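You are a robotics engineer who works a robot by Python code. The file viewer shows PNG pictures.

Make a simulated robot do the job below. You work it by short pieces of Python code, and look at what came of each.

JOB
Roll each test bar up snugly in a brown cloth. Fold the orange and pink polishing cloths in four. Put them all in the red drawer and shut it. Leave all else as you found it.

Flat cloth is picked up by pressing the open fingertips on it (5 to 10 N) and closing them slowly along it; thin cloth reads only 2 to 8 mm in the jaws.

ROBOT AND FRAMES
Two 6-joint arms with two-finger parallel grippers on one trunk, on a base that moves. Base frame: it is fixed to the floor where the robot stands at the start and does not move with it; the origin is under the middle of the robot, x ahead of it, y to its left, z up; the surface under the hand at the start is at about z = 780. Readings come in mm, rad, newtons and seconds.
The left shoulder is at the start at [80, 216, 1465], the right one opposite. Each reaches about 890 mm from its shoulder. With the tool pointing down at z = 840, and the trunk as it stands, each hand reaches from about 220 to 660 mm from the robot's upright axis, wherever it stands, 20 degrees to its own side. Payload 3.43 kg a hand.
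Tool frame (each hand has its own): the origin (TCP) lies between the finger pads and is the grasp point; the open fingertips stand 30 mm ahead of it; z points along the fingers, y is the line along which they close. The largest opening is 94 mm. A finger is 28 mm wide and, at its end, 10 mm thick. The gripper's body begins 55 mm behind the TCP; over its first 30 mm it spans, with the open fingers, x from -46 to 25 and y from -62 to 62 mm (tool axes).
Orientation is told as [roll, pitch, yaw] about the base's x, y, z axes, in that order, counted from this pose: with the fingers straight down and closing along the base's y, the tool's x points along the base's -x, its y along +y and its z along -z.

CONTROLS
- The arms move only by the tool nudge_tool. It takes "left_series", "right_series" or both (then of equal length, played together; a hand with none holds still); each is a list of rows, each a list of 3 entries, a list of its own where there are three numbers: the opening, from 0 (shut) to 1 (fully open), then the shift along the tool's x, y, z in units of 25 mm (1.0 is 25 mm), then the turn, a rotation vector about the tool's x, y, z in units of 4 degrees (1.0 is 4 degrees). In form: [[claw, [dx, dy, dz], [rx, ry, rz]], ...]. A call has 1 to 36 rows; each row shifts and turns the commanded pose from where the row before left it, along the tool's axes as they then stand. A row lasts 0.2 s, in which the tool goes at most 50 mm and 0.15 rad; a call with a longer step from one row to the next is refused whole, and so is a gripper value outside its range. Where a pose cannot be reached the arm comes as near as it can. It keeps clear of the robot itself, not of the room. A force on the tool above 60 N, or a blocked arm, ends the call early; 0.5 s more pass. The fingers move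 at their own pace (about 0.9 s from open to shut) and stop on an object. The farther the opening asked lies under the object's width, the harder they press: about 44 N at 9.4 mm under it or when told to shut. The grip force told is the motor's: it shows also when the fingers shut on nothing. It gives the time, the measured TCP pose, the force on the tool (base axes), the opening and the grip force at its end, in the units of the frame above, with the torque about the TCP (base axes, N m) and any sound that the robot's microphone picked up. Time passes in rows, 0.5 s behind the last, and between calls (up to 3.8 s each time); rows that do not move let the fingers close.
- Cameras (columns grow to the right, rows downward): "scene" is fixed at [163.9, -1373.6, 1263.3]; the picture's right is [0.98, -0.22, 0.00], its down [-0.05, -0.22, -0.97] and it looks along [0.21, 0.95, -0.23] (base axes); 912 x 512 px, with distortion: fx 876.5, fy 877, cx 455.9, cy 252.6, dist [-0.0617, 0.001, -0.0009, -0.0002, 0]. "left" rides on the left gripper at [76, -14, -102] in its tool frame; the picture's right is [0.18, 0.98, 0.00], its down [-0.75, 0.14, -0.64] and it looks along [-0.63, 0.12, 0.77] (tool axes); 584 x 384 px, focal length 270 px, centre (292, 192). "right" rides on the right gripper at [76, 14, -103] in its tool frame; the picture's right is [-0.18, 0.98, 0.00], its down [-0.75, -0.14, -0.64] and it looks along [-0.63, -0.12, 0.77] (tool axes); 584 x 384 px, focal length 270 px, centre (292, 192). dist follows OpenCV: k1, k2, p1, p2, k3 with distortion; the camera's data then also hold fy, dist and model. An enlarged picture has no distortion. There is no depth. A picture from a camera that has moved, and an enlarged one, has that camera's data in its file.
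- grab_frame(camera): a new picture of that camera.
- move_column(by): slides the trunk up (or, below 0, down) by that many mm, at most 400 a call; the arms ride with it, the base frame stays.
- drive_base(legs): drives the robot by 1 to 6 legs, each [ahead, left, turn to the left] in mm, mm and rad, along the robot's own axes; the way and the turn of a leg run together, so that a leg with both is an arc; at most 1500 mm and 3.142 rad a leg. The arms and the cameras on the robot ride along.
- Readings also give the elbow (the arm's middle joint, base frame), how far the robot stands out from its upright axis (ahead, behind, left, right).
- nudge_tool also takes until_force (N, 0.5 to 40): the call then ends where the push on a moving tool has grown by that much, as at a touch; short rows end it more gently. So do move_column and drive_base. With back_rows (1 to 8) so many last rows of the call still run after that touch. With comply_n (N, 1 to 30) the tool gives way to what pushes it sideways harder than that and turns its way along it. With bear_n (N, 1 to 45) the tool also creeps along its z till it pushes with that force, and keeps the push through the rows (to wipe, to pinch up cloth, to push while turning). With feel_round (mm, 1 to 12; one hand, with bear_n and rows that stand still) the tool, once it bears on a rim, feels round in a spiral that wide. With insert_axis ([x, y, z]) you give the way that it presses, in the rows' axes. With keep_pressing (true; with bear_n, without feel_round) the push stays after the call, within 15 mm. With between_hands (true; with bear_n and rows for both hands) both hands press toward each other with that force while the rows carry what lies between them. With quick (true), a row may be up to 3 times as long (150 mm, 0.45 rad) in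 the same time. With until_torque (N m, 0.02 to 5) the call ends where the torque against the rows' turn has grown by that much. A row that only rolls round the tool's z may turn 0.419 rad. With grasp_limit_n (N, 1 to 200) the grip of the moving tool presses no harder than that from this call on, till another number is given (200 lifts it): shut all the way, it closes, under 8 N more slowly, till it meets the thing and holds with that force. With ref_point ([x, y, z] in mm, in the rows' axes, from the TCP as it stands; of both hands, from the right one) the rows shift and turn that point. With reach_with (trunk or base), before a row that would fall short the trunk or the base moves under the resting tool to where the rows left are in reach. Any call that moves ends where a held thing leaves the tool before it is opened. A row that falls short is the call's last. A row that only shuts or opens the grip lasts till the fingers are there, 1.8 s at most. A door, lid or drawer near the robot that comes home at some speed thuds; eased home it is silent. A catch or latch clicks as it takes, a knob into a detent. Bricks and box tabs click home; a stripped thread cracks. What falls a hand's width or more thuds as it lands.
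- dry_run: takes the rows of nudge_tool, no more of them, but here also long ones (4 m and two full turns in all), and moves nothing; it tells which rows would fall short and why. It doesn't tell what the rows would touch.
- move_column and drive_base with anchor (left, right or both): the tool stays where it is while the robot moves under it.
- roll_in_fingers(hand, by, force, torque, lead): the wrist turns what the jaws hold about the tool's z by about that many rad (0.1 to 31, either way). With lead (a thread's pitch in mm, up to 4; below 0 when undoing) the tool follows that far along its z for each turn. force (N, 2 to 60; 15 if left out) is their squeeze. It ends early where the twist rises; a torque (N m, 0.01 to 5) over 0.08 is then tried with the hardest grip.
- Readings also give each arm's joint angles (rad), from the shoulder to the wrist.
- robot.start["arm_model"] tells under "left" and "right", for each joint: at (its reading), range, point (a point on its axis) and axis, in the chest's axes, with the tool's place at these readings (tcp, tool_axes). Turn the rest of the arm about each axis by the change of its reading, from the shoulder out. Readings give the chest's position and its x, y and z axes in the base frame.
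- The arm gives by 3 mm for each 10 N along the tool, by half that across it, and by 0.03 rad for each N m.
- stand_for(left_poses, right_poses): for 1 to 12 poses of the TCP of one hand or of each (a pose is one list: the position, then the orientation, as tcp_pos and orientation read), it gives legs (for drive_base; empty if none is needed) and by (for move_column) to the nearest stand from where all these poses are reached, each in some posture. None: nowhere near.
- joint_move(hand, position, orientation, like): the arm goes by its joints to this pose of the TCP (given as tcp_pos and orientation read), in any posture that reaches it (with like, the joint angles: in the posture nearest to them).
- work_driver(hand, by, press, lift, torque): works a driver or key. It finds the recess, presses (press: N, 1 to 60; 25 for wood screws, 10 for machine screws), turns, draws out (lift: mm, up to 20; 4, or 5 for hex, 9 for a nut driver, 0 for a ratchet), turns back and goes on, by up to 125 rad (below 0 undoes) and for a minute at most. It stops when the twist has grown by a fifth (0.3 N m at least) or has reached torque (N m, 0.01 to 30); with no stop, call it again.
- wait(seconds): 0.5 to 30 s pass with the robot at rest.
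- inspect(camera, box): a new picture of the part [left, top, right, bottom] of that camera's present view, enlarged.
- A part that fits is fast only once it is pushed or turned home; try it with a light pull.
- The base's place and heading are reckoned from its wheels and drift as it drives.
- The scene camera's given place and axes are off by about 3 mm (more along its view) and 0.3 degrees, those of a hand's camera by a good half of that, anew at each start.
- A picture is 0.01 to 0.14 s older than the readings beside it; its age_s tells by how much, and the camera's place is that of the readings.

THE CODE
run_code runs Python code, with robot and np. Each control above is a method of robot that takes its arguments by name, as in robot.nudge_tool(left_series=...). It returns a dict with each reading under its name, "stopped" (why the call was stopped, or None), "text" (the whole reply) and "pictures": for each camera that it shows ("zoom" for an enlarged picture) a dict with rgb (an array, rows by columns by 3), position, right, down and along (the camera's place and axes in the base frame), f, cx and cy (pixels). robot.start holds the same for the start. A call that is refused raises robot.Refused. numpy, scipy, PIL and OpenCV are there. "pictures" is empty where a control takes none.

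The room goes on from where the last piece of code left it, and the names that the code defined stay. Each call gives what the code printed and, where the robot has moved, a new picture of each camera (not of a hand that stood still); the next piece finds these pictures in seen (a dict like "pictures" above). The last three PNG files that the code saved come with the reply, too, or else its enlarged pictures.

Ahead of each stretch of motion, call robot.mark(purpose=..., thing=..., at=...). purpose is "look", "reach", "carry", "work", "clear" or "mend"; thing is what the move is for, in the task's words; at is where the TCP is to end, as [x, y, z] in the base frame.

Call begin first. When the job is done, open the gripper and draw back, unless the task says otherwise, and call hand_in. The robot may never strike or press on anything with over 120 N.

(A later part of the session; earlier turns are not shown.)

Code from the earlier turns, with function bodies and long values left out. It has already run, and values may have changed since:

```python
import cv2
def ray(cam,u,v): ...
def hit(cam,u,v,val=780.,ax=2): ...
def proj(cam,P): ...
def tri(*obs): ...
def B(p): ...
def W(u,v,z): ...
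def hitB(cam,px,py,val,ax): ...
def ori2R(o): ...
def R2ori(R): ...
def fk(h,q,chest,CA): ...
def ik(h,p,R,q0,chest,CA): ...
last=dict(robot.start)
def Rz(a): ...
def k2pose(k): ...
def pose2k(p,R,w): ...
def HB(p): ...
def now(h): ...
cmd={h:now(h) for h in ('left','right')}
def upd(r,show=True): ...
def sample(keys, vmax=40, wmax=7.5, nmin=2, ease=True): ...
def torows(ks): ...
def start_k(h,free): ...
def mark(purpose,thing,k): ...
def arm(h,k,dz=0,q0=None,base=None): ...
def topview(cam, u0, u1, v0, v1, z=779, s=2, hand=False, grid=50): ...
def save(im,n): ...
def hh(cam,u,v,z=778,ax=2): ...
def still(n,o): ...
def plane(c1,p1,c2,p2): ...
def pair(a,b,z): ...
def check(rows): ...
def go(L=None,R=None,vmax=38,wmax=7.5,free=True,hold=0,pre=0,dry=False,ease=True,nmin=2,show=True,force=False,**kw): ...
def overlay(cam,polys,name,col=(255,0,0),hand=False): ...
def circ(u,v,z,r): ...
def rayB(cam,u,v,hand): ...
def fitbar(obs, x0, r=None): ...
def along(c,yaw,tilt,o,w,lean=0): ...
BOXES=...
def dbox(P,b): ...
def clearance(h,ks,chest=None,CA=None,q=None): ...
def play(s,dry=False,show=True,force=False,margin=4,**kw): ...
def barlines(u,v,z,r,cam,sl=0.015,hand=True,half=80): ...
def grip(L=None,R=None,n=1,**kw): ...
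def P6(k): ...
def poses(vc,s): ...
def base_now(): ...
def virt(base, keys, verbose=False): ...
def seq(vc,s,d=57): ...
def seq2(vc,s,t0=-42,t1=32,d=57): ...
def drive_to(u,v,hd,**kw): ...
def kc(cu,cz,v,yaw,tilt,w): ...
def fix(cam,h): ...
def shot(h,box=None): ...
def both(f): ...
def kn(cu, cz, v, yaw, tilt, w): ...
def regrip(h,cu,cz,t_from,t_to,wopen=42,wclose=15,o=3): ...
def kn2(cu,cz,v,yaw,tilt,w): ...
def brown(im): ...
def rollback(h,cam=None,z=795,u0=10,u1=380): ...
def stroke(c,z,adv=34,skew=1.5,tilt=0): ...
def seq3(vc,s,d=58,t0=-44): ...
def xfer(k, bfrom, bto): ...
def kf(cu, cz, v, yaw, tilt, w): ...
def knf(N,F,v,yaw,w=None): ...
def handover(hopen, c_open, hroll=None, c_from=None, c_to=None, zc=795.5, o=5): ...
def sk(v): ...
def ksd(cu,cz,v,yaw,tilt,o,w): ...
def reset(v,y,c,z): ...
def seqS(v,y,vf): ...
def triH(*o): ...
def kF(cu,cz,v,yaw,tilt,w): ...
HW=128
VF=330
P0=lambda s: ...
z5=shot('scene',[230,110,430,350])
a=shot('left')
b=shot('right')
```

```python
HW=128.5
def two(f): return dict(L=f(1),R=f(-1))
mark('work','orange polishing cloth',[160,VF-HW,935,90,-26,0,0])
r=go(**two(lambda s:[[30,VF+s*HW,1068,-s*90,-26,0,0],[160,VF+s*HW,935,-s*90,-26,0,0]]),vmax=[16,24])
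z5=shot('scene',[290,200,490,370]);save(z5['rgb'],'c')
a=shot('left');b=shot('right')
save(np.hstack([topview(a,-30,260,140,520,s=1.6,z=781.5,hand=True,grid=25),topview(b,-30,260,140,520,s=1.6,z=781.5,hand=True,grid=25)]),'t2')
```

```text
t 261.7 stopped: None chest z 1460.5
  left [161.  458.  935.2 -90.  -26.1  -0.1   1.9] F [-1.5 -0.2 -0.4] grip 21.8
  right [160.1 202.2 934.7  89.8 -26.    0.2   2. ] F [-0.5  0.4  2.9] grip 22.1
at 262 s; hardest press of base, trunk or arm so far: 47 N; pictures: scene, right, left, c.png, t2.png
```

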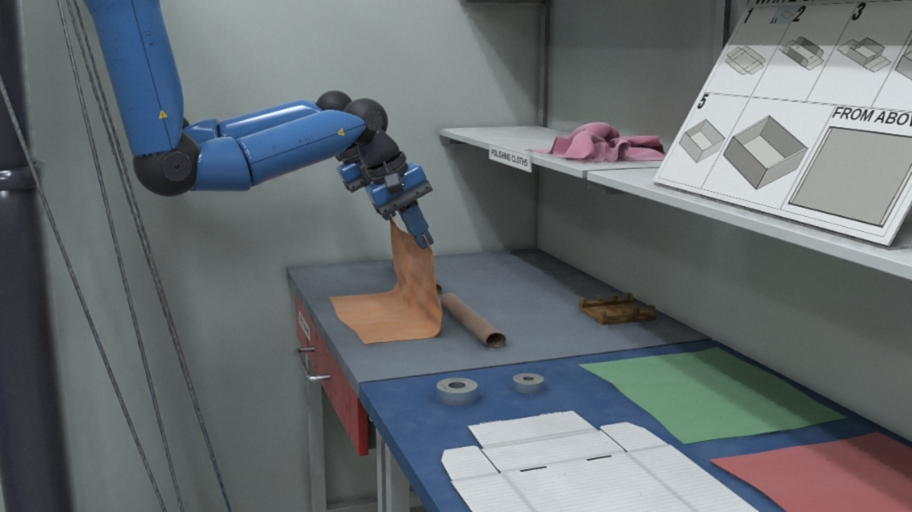

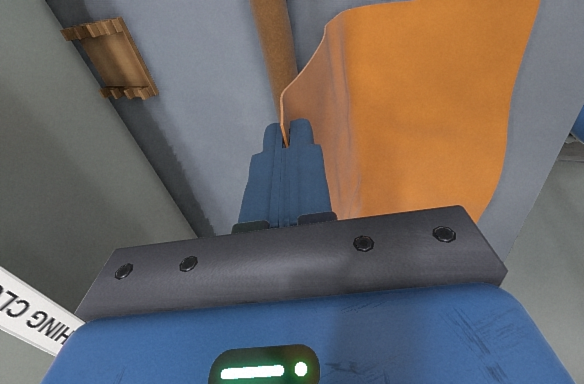

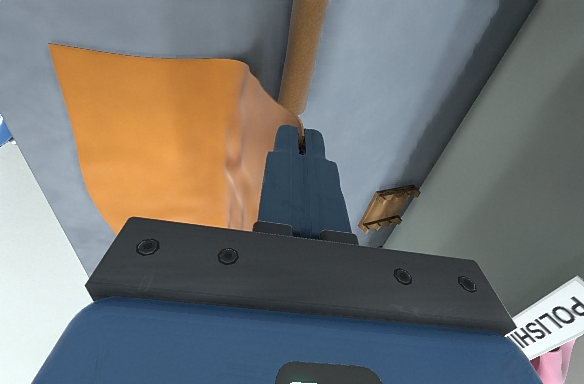

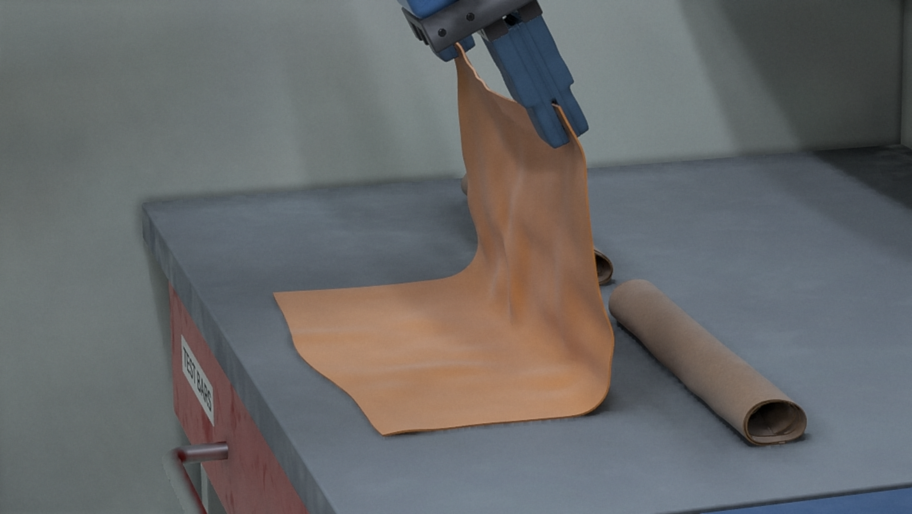

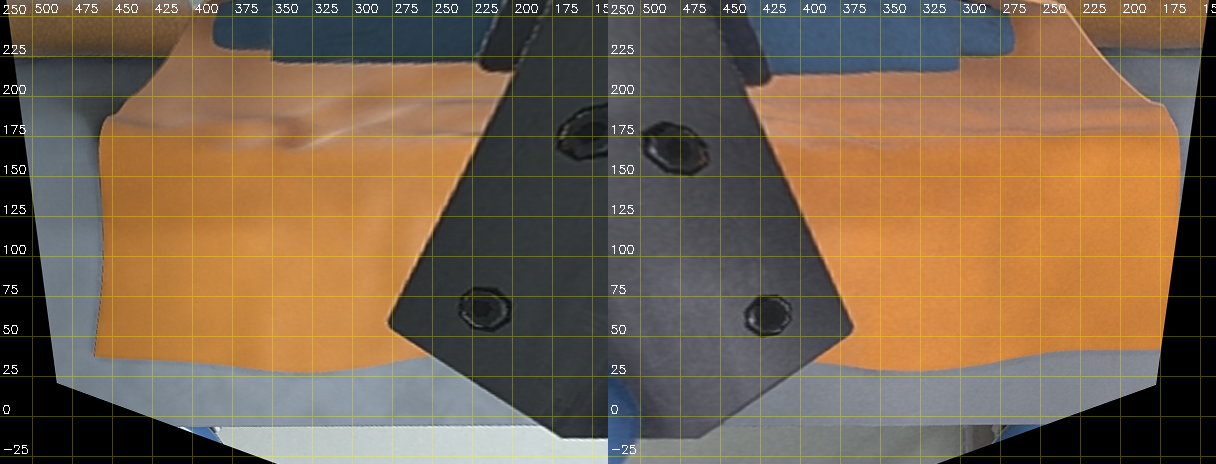

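```python
print(hh(a,49,43,781.5),hitB(z5,385,436,779.5,2),hitB(z5,274,293,779.5,2))
def fk2(u,z,t,s,f): 
    v=(VF+s*HW)*(1-f)+f*(443 if s>0 else 185.5); return [u+(0 if s>0 else 8*f),v,z,-s*90,t,0,0]
mark('work','orange polishing cloth',fk2(55,797,-50,-1,1))
r=go(**two(lambda s:[fk2(135,905,-30,s,0.4),fk2(92,868,-38,s,0.8),fk2(64,826,-46,s,1),fk2(55,800,-50,s,1)]),vmax=[18,18,16,10])
z5=shot('scene',[290,260,470,375]);save(z5['rgb'],'c')
a=shot('left',[150,0,450,240]);b=shot('right',[130,0,430,240]);save(np.hstack([a['rgb'],b['rgb']]),'a')
```

```text
[ 38.2 461.4 781.5] [ 47.6 160.6 779.5] [ 42.4 460.9 779.5]
t 265.4 stopped: None chest z 1460.5
  left [ 54.1 443.1 800.4 -90.3 -50.   -0.3   1.9] F [ 1.9 -0.4 -1. ] grip 22.2
  right [ 62.9 185.5 800.2  90.5 -49.8   0.2   2. ] F [0.8 1.  4.1] grip 22.3
at 265 s; hardest press of base, trunk or arm so far: 47 N; pictures: scene, right, left, c.png, a.png
```

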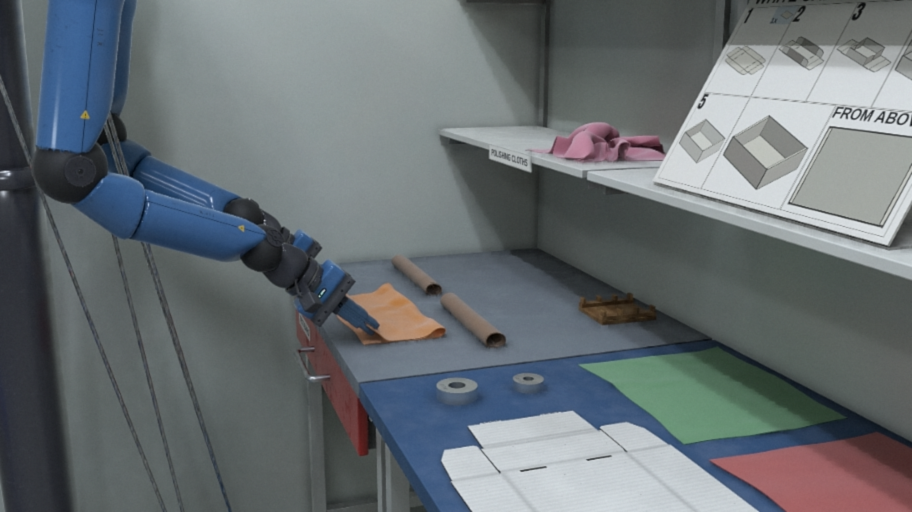

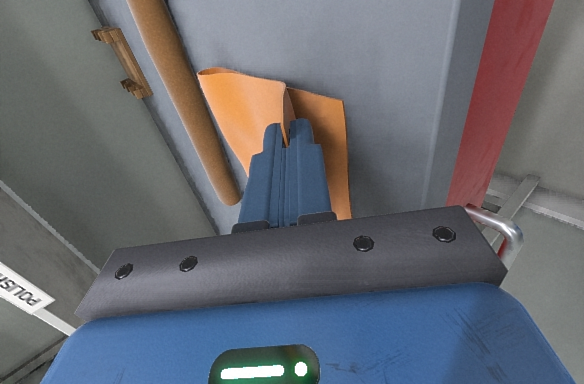

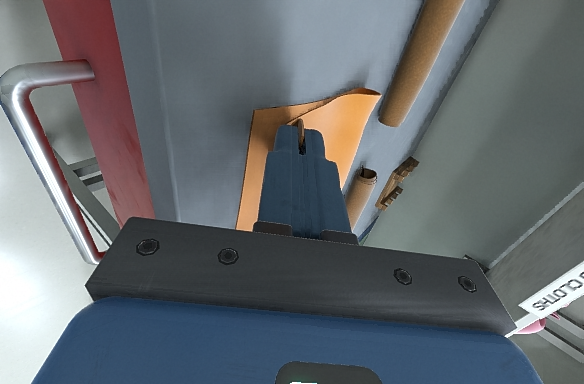

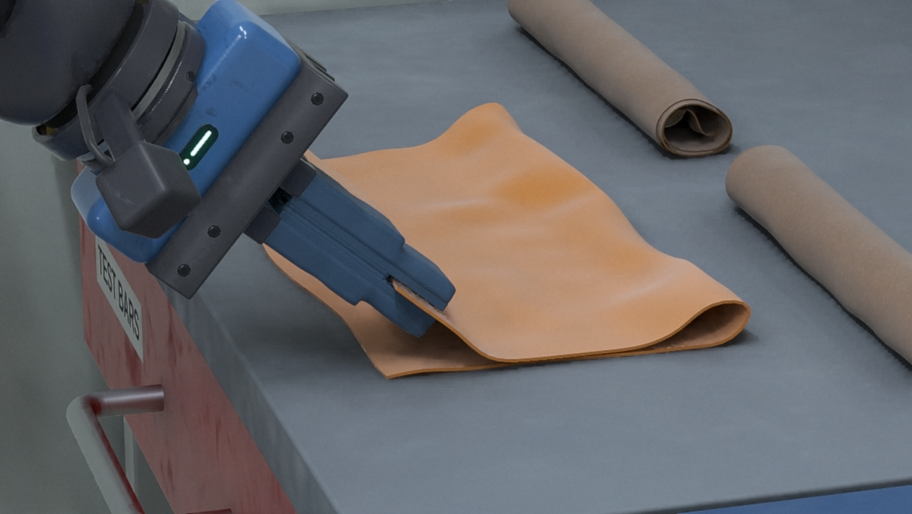

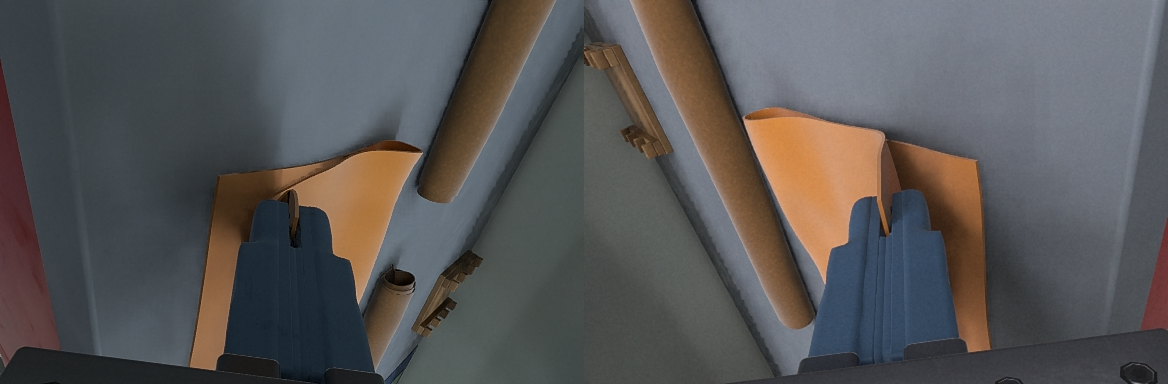

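```python
mark('clear','orange polishing cloth',[5,185,830,90,-42,0,22])
r=go(L=[[54,443,799.5,-90,-50,0,20],[22,443,802,-90,-50,0,22],[5,445,835,-88,-42,0,30]],R=[[63,185.5,799.5,90,-50,0,20],[28,185.5,802,90,-50,0,22],[10,183,835,92,-42,0,30]],vmax=[0.3,12,18])
z5=shot('scene',[300,260,480,375]);save(z5['rgb'],'c')
a=shot('left');b=shot('right')
save(np.hstack([topview(a,-30,260,140,520,s=1.6,z=783,hand=True,grid=25),topview(b,-30,260,140,520,s=1.6,z=783,hand=True,grid=25)]),'t2')
bn=base_now()
for zt in (1460,1410):
  for tl_,tr_ in ((0,0),(-8,0),(-8,6),(-16,0),(-22,-3)):
    print(zt,tl_,tr_,virt([bn[0],bn[1],zt,bn[3]],{'left':[[40,420,850,-10,tl_,0,60],[58,311,783,0,tl_,0,60]],'right':[[150,200,850,170,tr_,0,60],[162,311,783,179.5,tr_,0,60]]}))
```

```text
t 268.2 stopped: None chest z 1460.5
  left [  5.1 445.  834.7 -87.9 -41.8   0.2  31. ] F [ 0.1  0.7 -1.8] grip 0.1
  right [  9.5 182.7 834.6  91.6 -42.   -0.1  31. ] F [-1.7  0.4  1.5] grip 0.0
1460 0 0 ['left hand would fall short: row 2 (row 2: the arm would meet the other arm; short by 27.0 mm and 0.035 rad; another posture of the arm reaches the las', 'right hand would fall short: row 2 (row 2: the arm would meet the other arm; short by 22.0 mm and 0.035 rad; another posture of the arm reaches the la']
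1460 -8 0 ['every row is in reach']
1460 -8 6 ['right hand would fall short: row 2 (row 2: the arm is stretched; short by 12.0 mm and 0.017 rad; the last pose is in reach with the trunk moved by -10']
1460 -16 0 ['every row is in reach']
1460 -22 -3 ['every row is in reach']
1410 0 0 ['left hand would fall short: row 2 (row 2: the arm would meet the other arm; short by 32.0 mm and 0.052 rad; another posture of the arm reaches the las', 'right hand would fall short: row 2 (row 2: the arm would meet the other arm; short by 20.0 mm and 0.017 rad; another posture of the arm reaches the la']
1410 -8 0 ['left hand would fall short: row 2 (row 2: the arm would meet the other arm; short by 12.0 mm and 0.017 rad; another posture of the arm reaches the las', 'right hand would fall short: row 2 (row 2: the arm would meet the other arm; short by 12.0 mm and 0.017 rad; another posture of the arm reaches the la']
1410 -8 6 ['every row is in reach']
1410 -16 0 ['every row is in reach']
1410 -22 -3 ['every row is in reach']
at 268 s; hardest press of base, trunk or arm so far: 47 N; pictures: scene, right, left, c.png, t2.png
```

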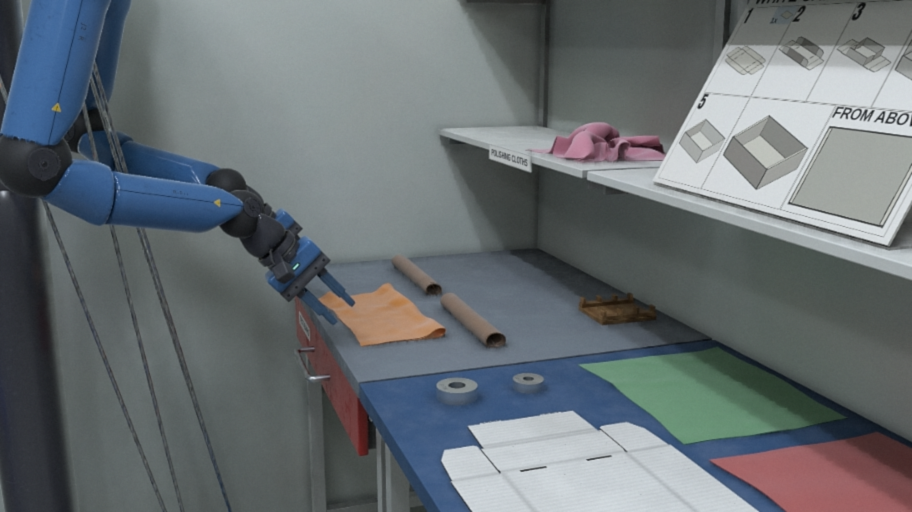

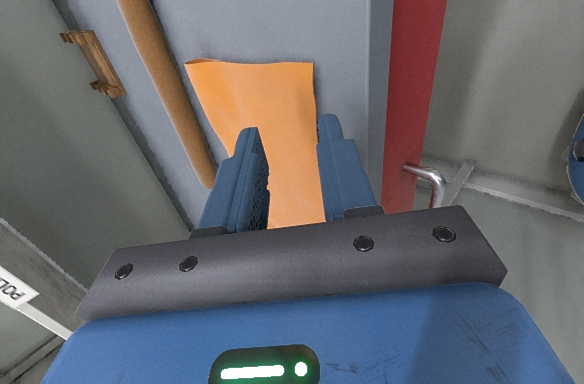

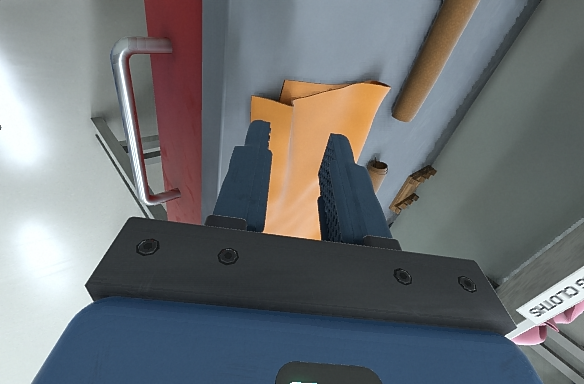

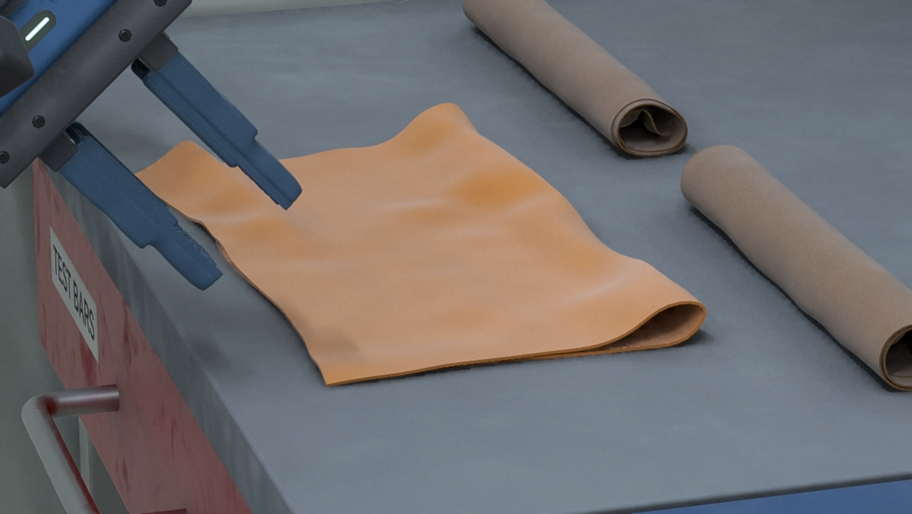

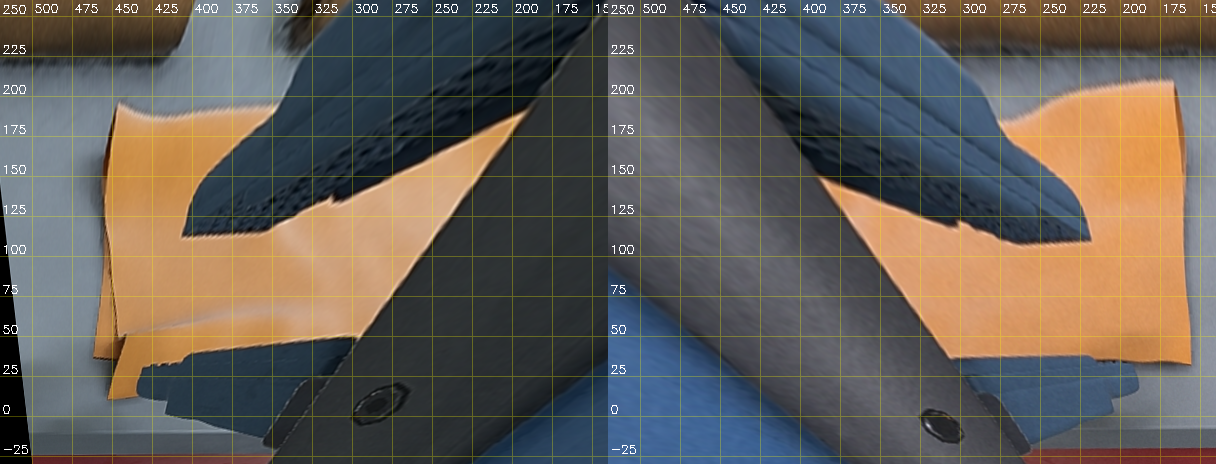

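```python
za=shot('left',[220,50,420,190]);save(za['rgb'],'a')
z6=shot('scene',[315,275,410,325]);save(z6['rgb'],'b')
z7=shot('scene',[310,270,460,355]);save(topview(z7,-30,260,140,520,s=1.6,z=780.5,grid=25),'c')
```

```text
at 268 s; hardest press of base, trunk or arm so far: 47 N; pictures: a.png, b.png, c.png
```

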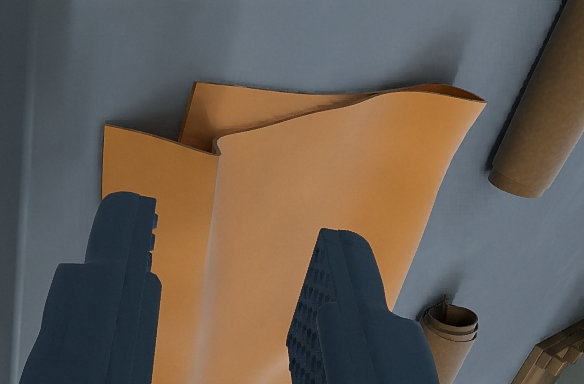

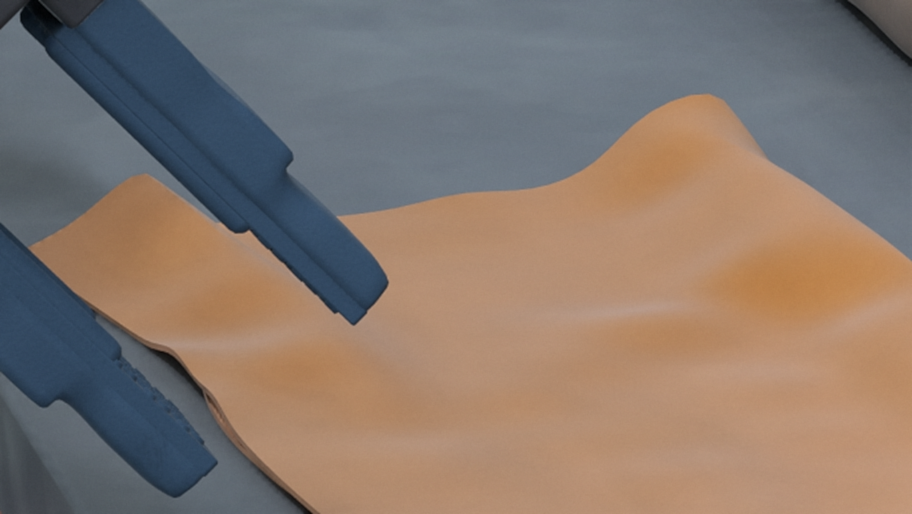

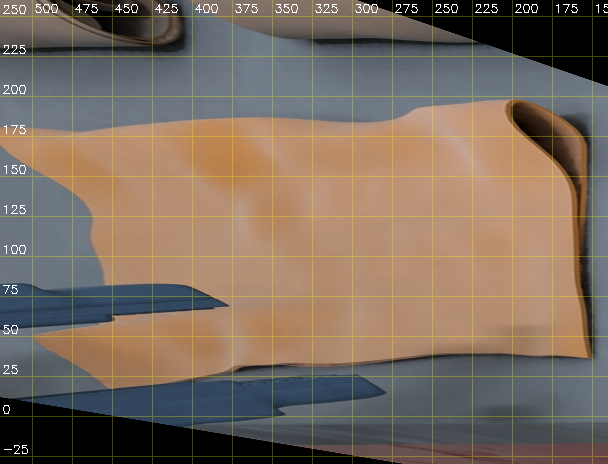

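```python
for v in (450,458): print(v,[hitB(z6,*p,v,1) for p in [(570,177),(630,125),(705,95),(740,125),(765,155),(140,175),(30,245)]])
print([hh(za,*p,456,1) for p in [(372,96),(420,86),(486,101),(218,138),(105,124)]],hh(za,197,83,781.5))
```

```text
450 [array([130.8, 450. , 785.6]), array([143.8, 450. , 795.7]), array([160. , 450. , 800.8]), array([167.5, 450. , 793.6]), array([172.7, 450. , 786.6]), array([ 40.7, 450. , 794.2]), array([ 17.6, 450. , 781.5])]
458 [array([132.6, 458. , 783.3]), array([145.7, 458. , 793.5]), array([162. , 458. , 798.6]), array([169.5, 458. , 791.4]), array([174.8, 458. , 784.3]), array([ 42.1, 458. , 792. ]), array([ 18.9, 458. , 779.1])]
[array([108.7, 456. , 787.8]), array([141., 456., 784.]), array([160.1, 456. , 799.6]), array([ 30.3, 456. , 801.4]), array([  6.5, 456. , 788.8])] [ 39.4 460.8 781.5]
at 268 s; hardest press of base, trunk or arm so far: 47 N; pictures: none, as the robot has not moved
```

```python
mark('mend','orange polishing cloth',[153,438,787.5,-90,0,0,0])
r=go(L=[[120,440,840,-90,-12,0,46],[152,438,812,-90,0,0,46],[152,438,787.5,-90,0,0,46]],R=[[60,170,850,115,-25,0,45],[95,170,855,135,-15,0,55],[120,170,855,150,-8,0,60]],vmax=[30,18,10],show=False)
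r=go(L=[[153,438,787.3,-90,0,0,0]],nmin=6,hold=2,ease=False)
za=shot('left',[170,0,450,240]);save(za['rgb'],'a')
z6=shot('scene',[315,265,425,335]);save(z6['rgb'],'b')
```

```text
t 273.5 stopped: stopped in row 5 (left hand): the held thing left the tool; the commanded pose is now the measured one chest z 1460.5
  left [153.3 437.3 787.3 -89.8  -0.1   0.1   7.2] F [ 0.7 -1.   1.1] grip 0.2
  right [120.2 170.2 855.7 150.4  -8.2   0.1  58. ] F [-1.   0.6  0. ] grip 0.1
  !! stopped in row 5 (left hand): the held thing left the tool; the commanded pose is now the measured one
at 274 s; hardest press of base, trunk or arm so far: 47 N; pictures: scene, right, left, a.png, b.png
```

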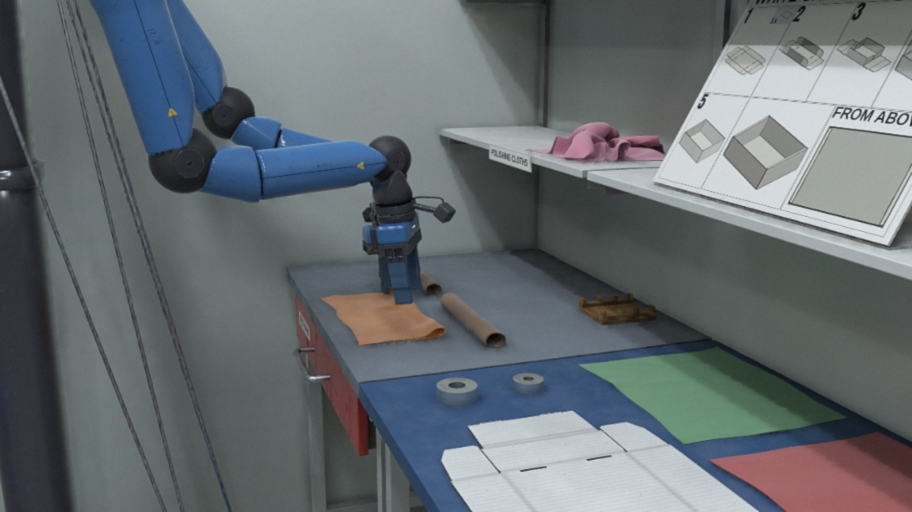

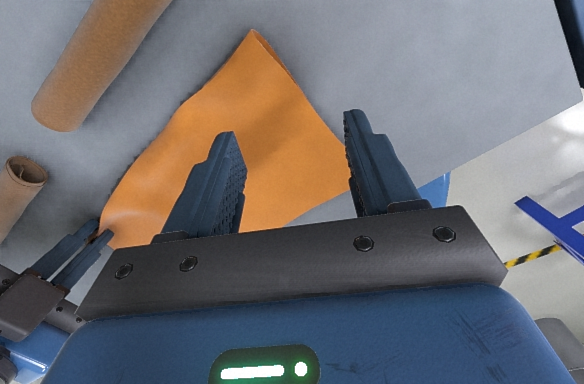

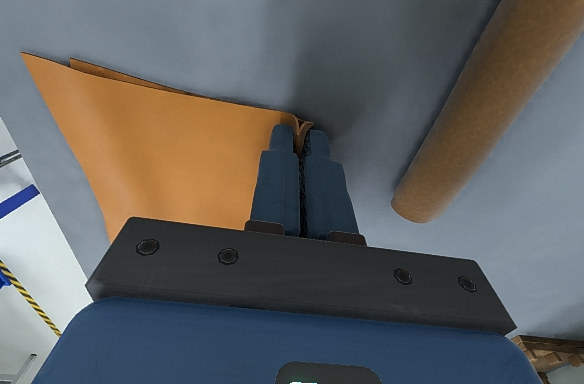

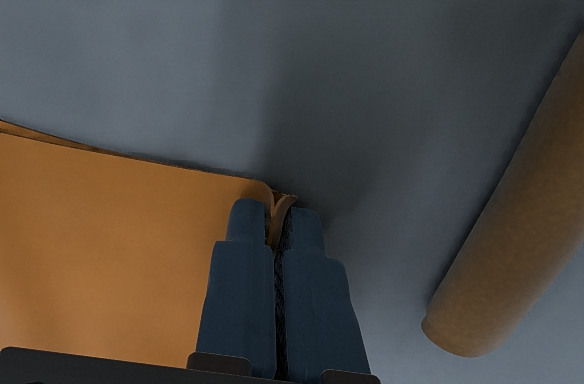

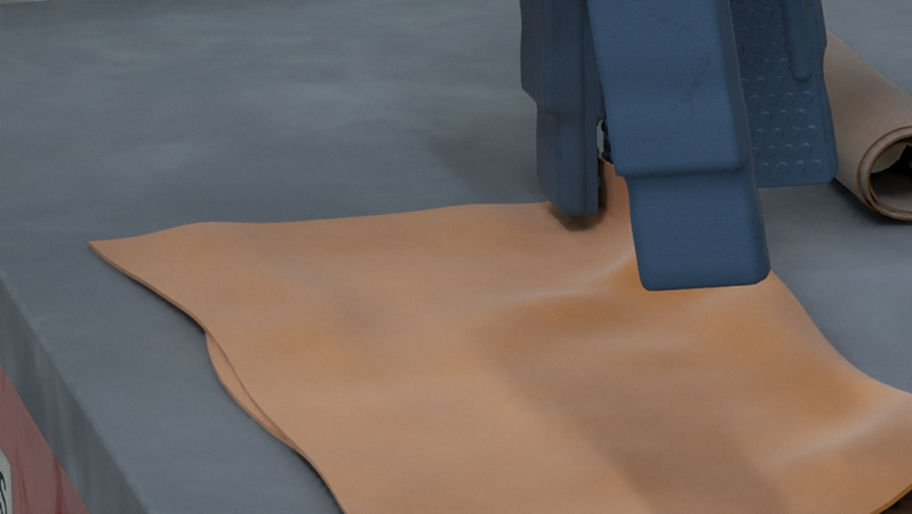

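```python
import inspect as _i
print(now('left'), now('right'), cmd)
print(last['text'])
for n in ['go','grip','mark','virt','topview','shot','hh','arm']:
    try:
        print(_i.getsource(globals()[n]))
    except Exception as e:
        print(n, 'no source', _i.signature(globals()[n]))
pl=shot('left'); ps=shot('scene'); pr=shot('right')
print(type(pl))
```

```text
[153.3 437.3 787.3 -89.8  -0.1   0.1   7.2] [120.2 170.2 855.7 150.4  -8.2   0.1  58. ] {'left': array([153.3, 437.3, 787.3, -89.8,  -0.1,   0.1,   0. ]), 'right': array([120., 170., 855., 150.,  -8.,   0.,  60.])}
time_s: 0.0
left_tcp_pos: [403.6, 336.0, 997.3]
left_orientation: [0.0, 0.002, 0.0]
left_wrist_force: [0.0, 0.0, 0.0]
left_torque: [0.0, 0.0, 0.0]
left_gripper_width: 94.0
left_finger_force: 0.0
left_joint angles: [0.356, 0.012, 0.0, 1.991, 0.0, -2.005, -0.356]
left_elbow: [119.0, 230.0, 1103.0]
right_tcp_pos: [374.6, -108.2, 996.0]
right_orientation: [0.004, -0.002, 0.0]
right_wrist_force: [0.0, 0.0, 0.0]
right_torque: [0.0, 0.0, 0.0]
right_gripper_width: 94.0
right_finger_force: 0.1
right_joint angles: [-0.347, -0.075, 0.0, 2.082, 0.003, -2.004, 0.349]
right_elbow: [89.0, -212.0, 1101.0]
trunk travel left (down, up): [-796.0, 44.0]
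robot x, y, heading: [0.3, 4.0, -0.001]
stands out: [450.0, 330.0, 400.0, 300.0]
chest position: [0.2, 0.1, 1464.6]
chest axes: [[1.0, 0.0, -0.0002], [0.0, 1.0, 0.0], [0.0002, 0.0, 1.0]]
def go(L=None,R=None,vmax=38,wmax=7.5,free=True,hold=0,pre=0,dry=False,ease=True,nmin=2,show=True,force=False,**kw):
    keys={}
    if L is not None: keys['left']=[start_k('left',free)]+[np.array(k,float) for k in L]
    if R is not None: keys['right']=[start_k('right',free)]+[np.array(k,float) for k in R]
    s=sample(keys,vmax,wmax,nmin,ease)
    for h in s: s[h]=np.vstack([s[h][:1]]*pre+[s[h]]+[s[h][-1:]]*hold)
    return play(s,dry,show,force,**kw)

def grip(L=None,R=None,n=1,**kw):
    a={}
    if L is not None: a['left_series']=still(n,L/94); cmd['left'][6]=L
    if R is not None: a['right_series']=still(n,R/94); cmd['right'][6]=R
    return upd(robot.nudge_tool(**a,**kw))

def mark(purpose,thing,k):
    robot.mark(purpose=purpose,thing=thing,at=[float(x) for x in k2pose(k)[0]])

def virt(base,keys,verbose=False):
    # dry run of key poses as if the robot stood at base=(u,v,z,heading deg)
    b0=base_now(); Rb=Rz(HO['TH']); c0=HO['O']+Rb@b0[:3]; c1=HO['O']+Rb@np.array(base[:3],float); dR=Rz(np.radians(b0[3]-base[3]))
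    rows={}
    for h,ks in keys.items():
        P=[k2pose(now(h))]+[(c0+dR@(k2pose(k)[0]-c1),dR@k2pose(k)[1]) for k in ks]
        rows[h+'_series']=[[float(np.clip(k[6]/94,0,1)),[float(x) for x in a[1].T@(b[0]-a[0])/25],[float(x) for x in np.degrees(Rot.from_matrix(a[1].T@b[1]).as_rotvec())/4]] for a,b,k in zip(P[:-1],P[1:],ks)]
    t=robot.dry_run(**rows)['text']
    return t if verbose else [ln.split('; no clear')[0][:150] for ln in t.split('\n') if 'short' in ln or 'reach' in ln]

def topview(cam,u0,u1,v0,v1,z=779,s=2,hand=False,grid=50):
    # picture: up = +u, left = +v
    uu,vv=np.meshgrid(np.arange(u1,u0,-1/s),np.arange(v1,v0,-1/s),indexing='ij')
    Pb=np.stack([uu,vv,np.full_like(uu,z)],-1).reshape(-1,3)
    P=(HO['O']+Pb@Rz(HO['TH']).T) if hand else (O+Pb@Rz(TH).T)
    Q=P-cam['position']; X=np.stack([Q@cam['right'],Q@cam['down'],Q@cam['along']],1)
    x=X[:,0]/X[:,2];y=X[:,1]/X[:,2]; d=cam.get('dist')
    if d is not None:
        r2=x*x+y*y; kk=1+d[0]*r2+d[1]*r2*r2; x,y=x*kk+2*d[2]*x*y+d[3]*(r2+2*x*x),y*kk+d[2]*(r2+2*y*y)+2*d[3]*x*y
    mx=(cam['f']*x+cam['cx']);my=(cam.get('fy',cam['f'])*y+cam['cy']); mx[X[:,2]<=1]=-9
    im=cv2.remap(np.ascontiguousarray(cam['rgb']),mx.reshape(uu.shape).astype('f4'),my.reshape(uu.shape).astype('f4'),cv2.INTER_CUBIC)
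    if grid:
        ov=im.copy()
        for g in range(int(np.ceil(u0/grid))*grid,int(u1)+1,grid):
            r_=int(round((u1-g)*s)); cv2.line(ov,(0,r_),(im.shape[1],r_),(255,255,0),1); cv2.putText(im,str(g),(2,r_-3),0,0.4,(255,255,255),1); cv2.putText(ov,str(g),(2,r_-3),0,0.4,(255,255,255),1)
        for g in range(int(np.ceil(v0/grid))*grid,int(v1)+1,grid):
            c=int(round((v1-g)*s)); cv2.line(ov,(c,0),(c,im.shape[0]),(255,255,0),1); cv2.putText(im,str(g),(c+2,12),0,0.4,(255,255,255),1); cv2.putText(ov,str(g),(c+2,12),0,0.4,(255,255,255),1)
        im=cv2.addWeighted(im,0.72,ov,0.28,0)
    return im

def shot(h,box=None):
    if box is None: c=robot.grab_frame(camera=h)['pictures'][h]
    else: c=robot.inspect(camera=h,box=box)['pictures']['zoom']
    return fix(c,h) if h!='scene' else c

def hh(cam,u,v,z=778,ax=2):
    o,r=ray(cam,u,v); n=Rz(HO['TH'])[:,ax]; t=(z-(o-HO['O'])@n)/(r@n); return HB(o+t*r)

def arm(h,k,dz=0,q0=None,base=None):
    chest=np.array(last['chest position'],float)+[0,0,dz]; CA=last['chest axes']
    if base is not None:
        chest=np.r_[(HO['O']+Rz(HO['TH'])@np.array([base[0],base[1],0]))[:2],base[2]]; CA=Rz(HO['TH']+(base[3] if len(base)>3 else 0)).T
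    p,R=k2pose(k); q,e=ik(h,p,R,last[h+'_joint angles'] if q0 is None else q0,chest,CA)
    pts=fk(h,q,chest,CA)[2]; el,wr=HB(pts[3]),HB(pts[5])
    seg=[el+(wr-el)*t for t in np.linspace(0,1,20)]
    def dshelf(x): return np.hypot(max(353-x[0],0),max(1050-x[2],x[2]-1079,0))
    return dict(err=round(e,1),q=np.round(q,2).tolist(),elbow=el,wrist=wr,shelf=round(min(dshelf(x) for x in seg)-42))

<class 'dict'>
at 274 s; hardest press of base, trunk or arm so far: 47 N; pictures: none, as the robot has not moved
```

```python
save(cv2.resize(pl['rgb'],None,fx=2,fy=2,interpolation=cv2.INTER_CUBIC),'l.png'); save(ps['rgb'],'s.png'); save(cv2.resize(pr['rgb'],None,fx=2,fy=2,interpolation=cv2.INTER_CUBIC),'r.png')
print(BOXES)
```

```text
{'shelf': ([354, -900, 1066], [620, 745, 1079]), 'label': ([352, 190, 1051], [356, 396, 1079]), 'upper': ([380, -900, 1356], [620, 745, 1420]), 'wallL': ([-900, 743, 0], [900, 900, 2500]), 'wallB': ([614, -900, 0], [900, 900, 2500]), 'bench': ([-6, -900, 745], [620, 745, 780]), 'board': ([350, -900, 1079], [620, -90, 1420])}
at 274 s; hardest press of base, trunk or arm so far: 47 N; pictures: l.png.png, s.png.png, r.png.png
```

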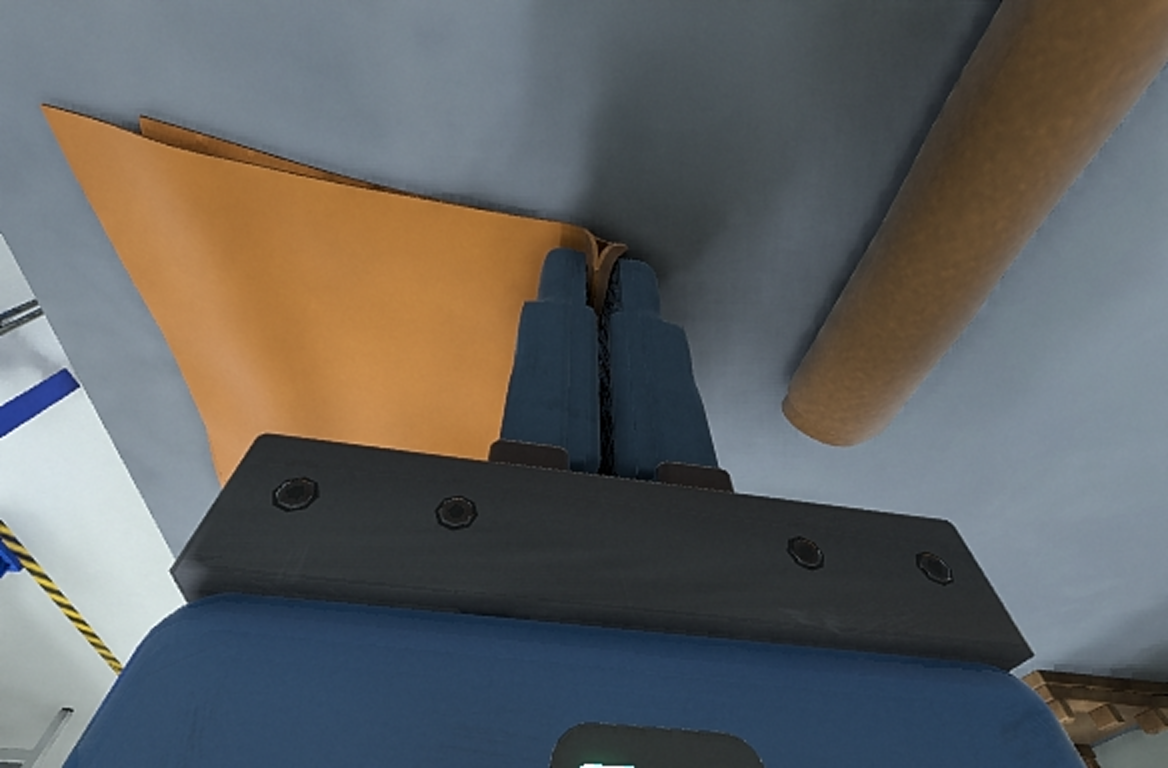

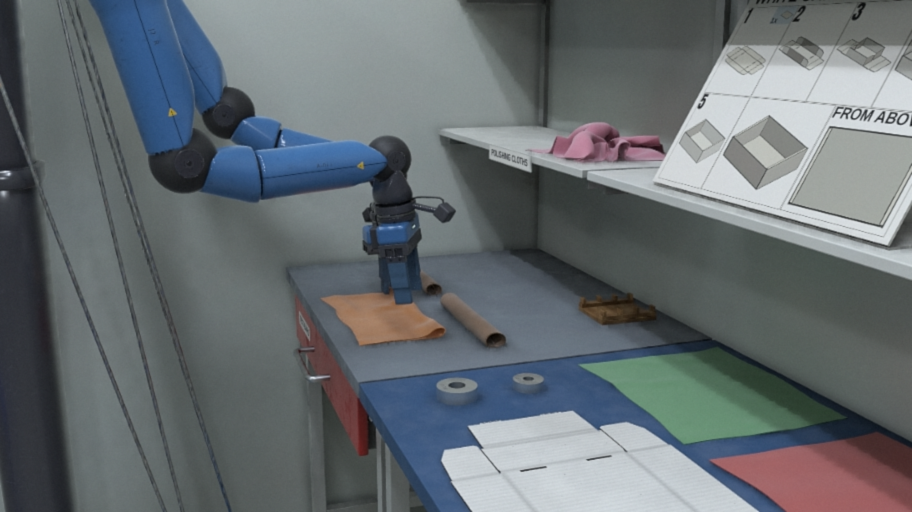

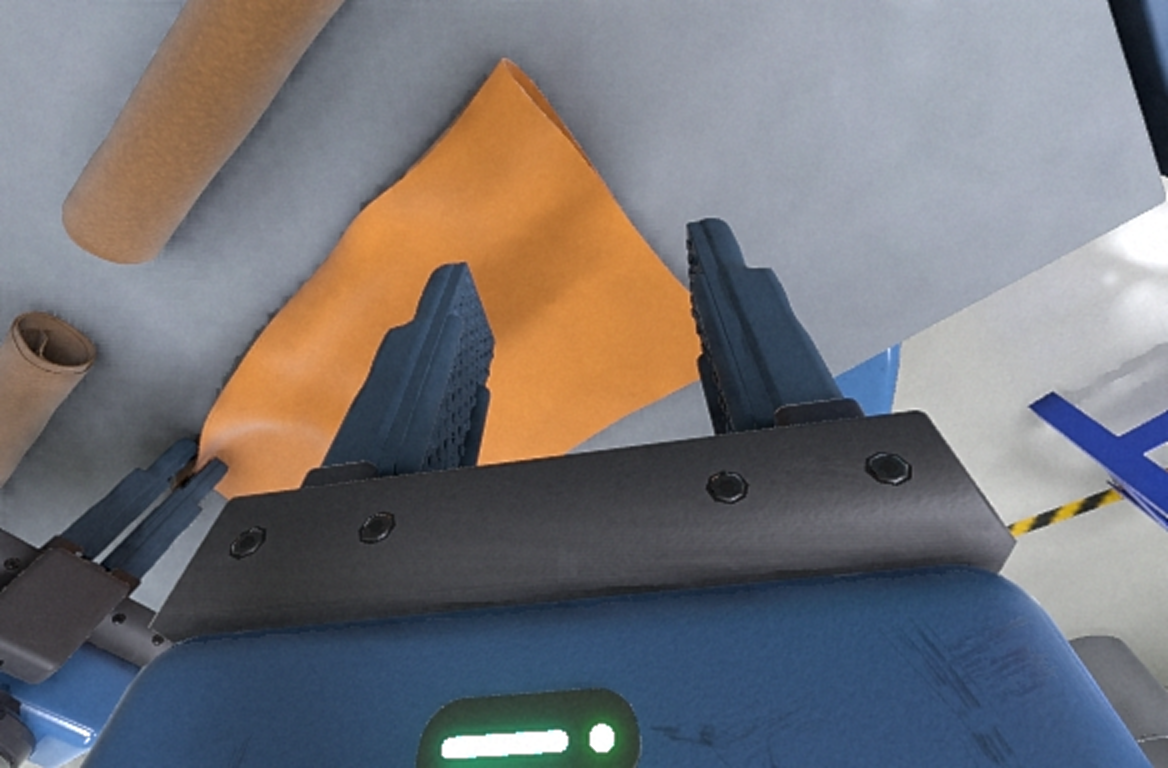

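```python
mark('mend','orange polishing cloth',[175,437,800,-90,0,0,0])
r=grip(L=0)
pl=shot('left')
save(cv2.resize(pl['rgb'],None,fx=2,fy=2,interpolation=cv2.INTER_CUBIC),'l')
```

```text
t 274.2 stopped: None chest z 1460.5
  left [153.5 437.4 788.2 -89.8  -0.1   0.1   2.9] F [ 0.  -0.7  2.4] grip 19.0
  right [120.2 170.3 855.8 150.4  -8.2   0.1  58. ] F [-1.1  0.5  0. ] grip 0.1
  > left_mean force: [0.26, -1.09, 1.62]
  > right_mean force: [-1.11, 0.47, -0.04]
at 274 s; hardest press of base, trunk or arm so far: 47 N; pictures: scene, left, l.png
```

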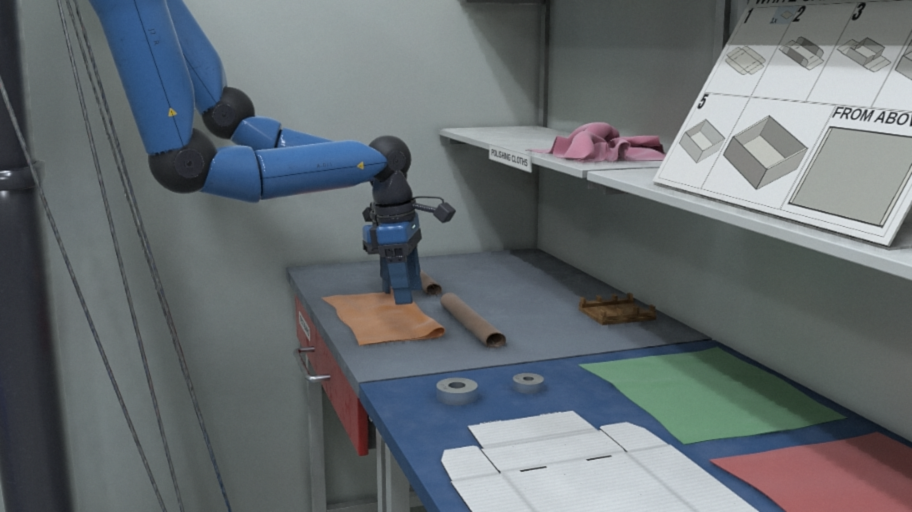

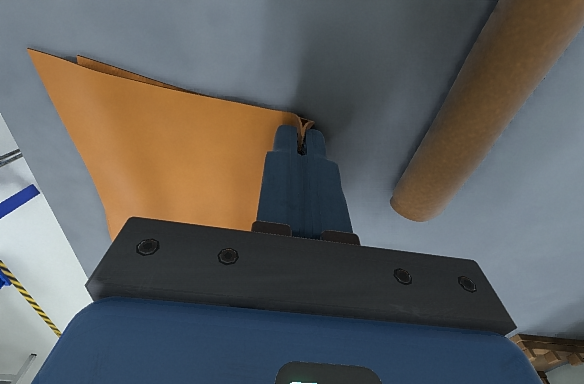

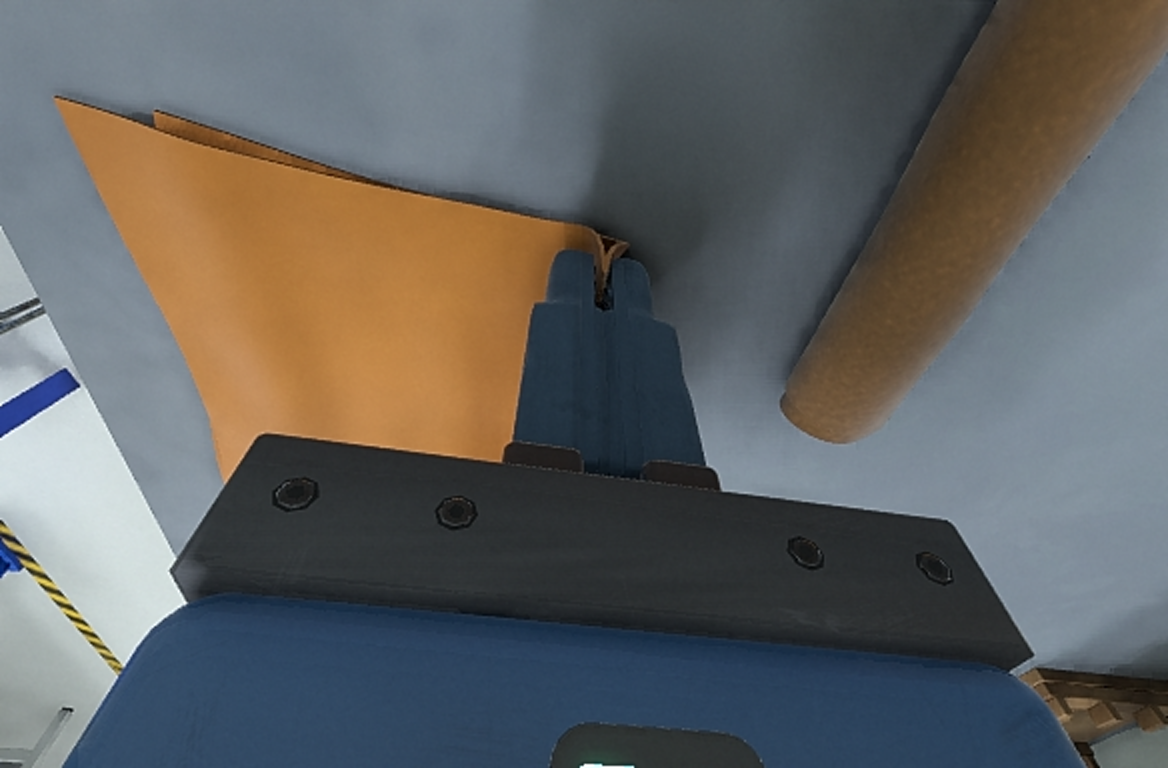

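```python
def corners(cam,pts,z=782): 
    return [hh(cam,x,y,z) for x,y in pts]
print(corners(pl,[(27.5,48),(77.5,55.5)],783))
r=go(L=[[160,437.5,793,-90,0,0,0],[172,437.5,794,-90,0,0,0]],vmax=6)
pl=shot('left')
save(cv2.resize(pl['rgb'],None,fx=2,fy=2,interpolation=cv2.INTER_CUBIC),'l')
save(topview(pl,-10,230,380,520,z=783,s=4,hand=True,grid=20),'t')
```

```text
[array([ 24.4, 463.5, 783. ]), array([ 45.7, 464.3, 783. ])]
t 275.8 stopped: None chest z 1460.5
  left [172.  437.4 793.3 -89.7   0.    0.1   2.7] F [-1.2  0.6 -0.2] grip 21.7
  right [120.3 170.3 855.7 150.4  -8.2   0.1  58. ] F [-1.   0.6  0. ] grip 0.1
at 276 s; hardest press of base, trunk or arm so far: 47 N; pictures: scene, left, l.png, t.png
```

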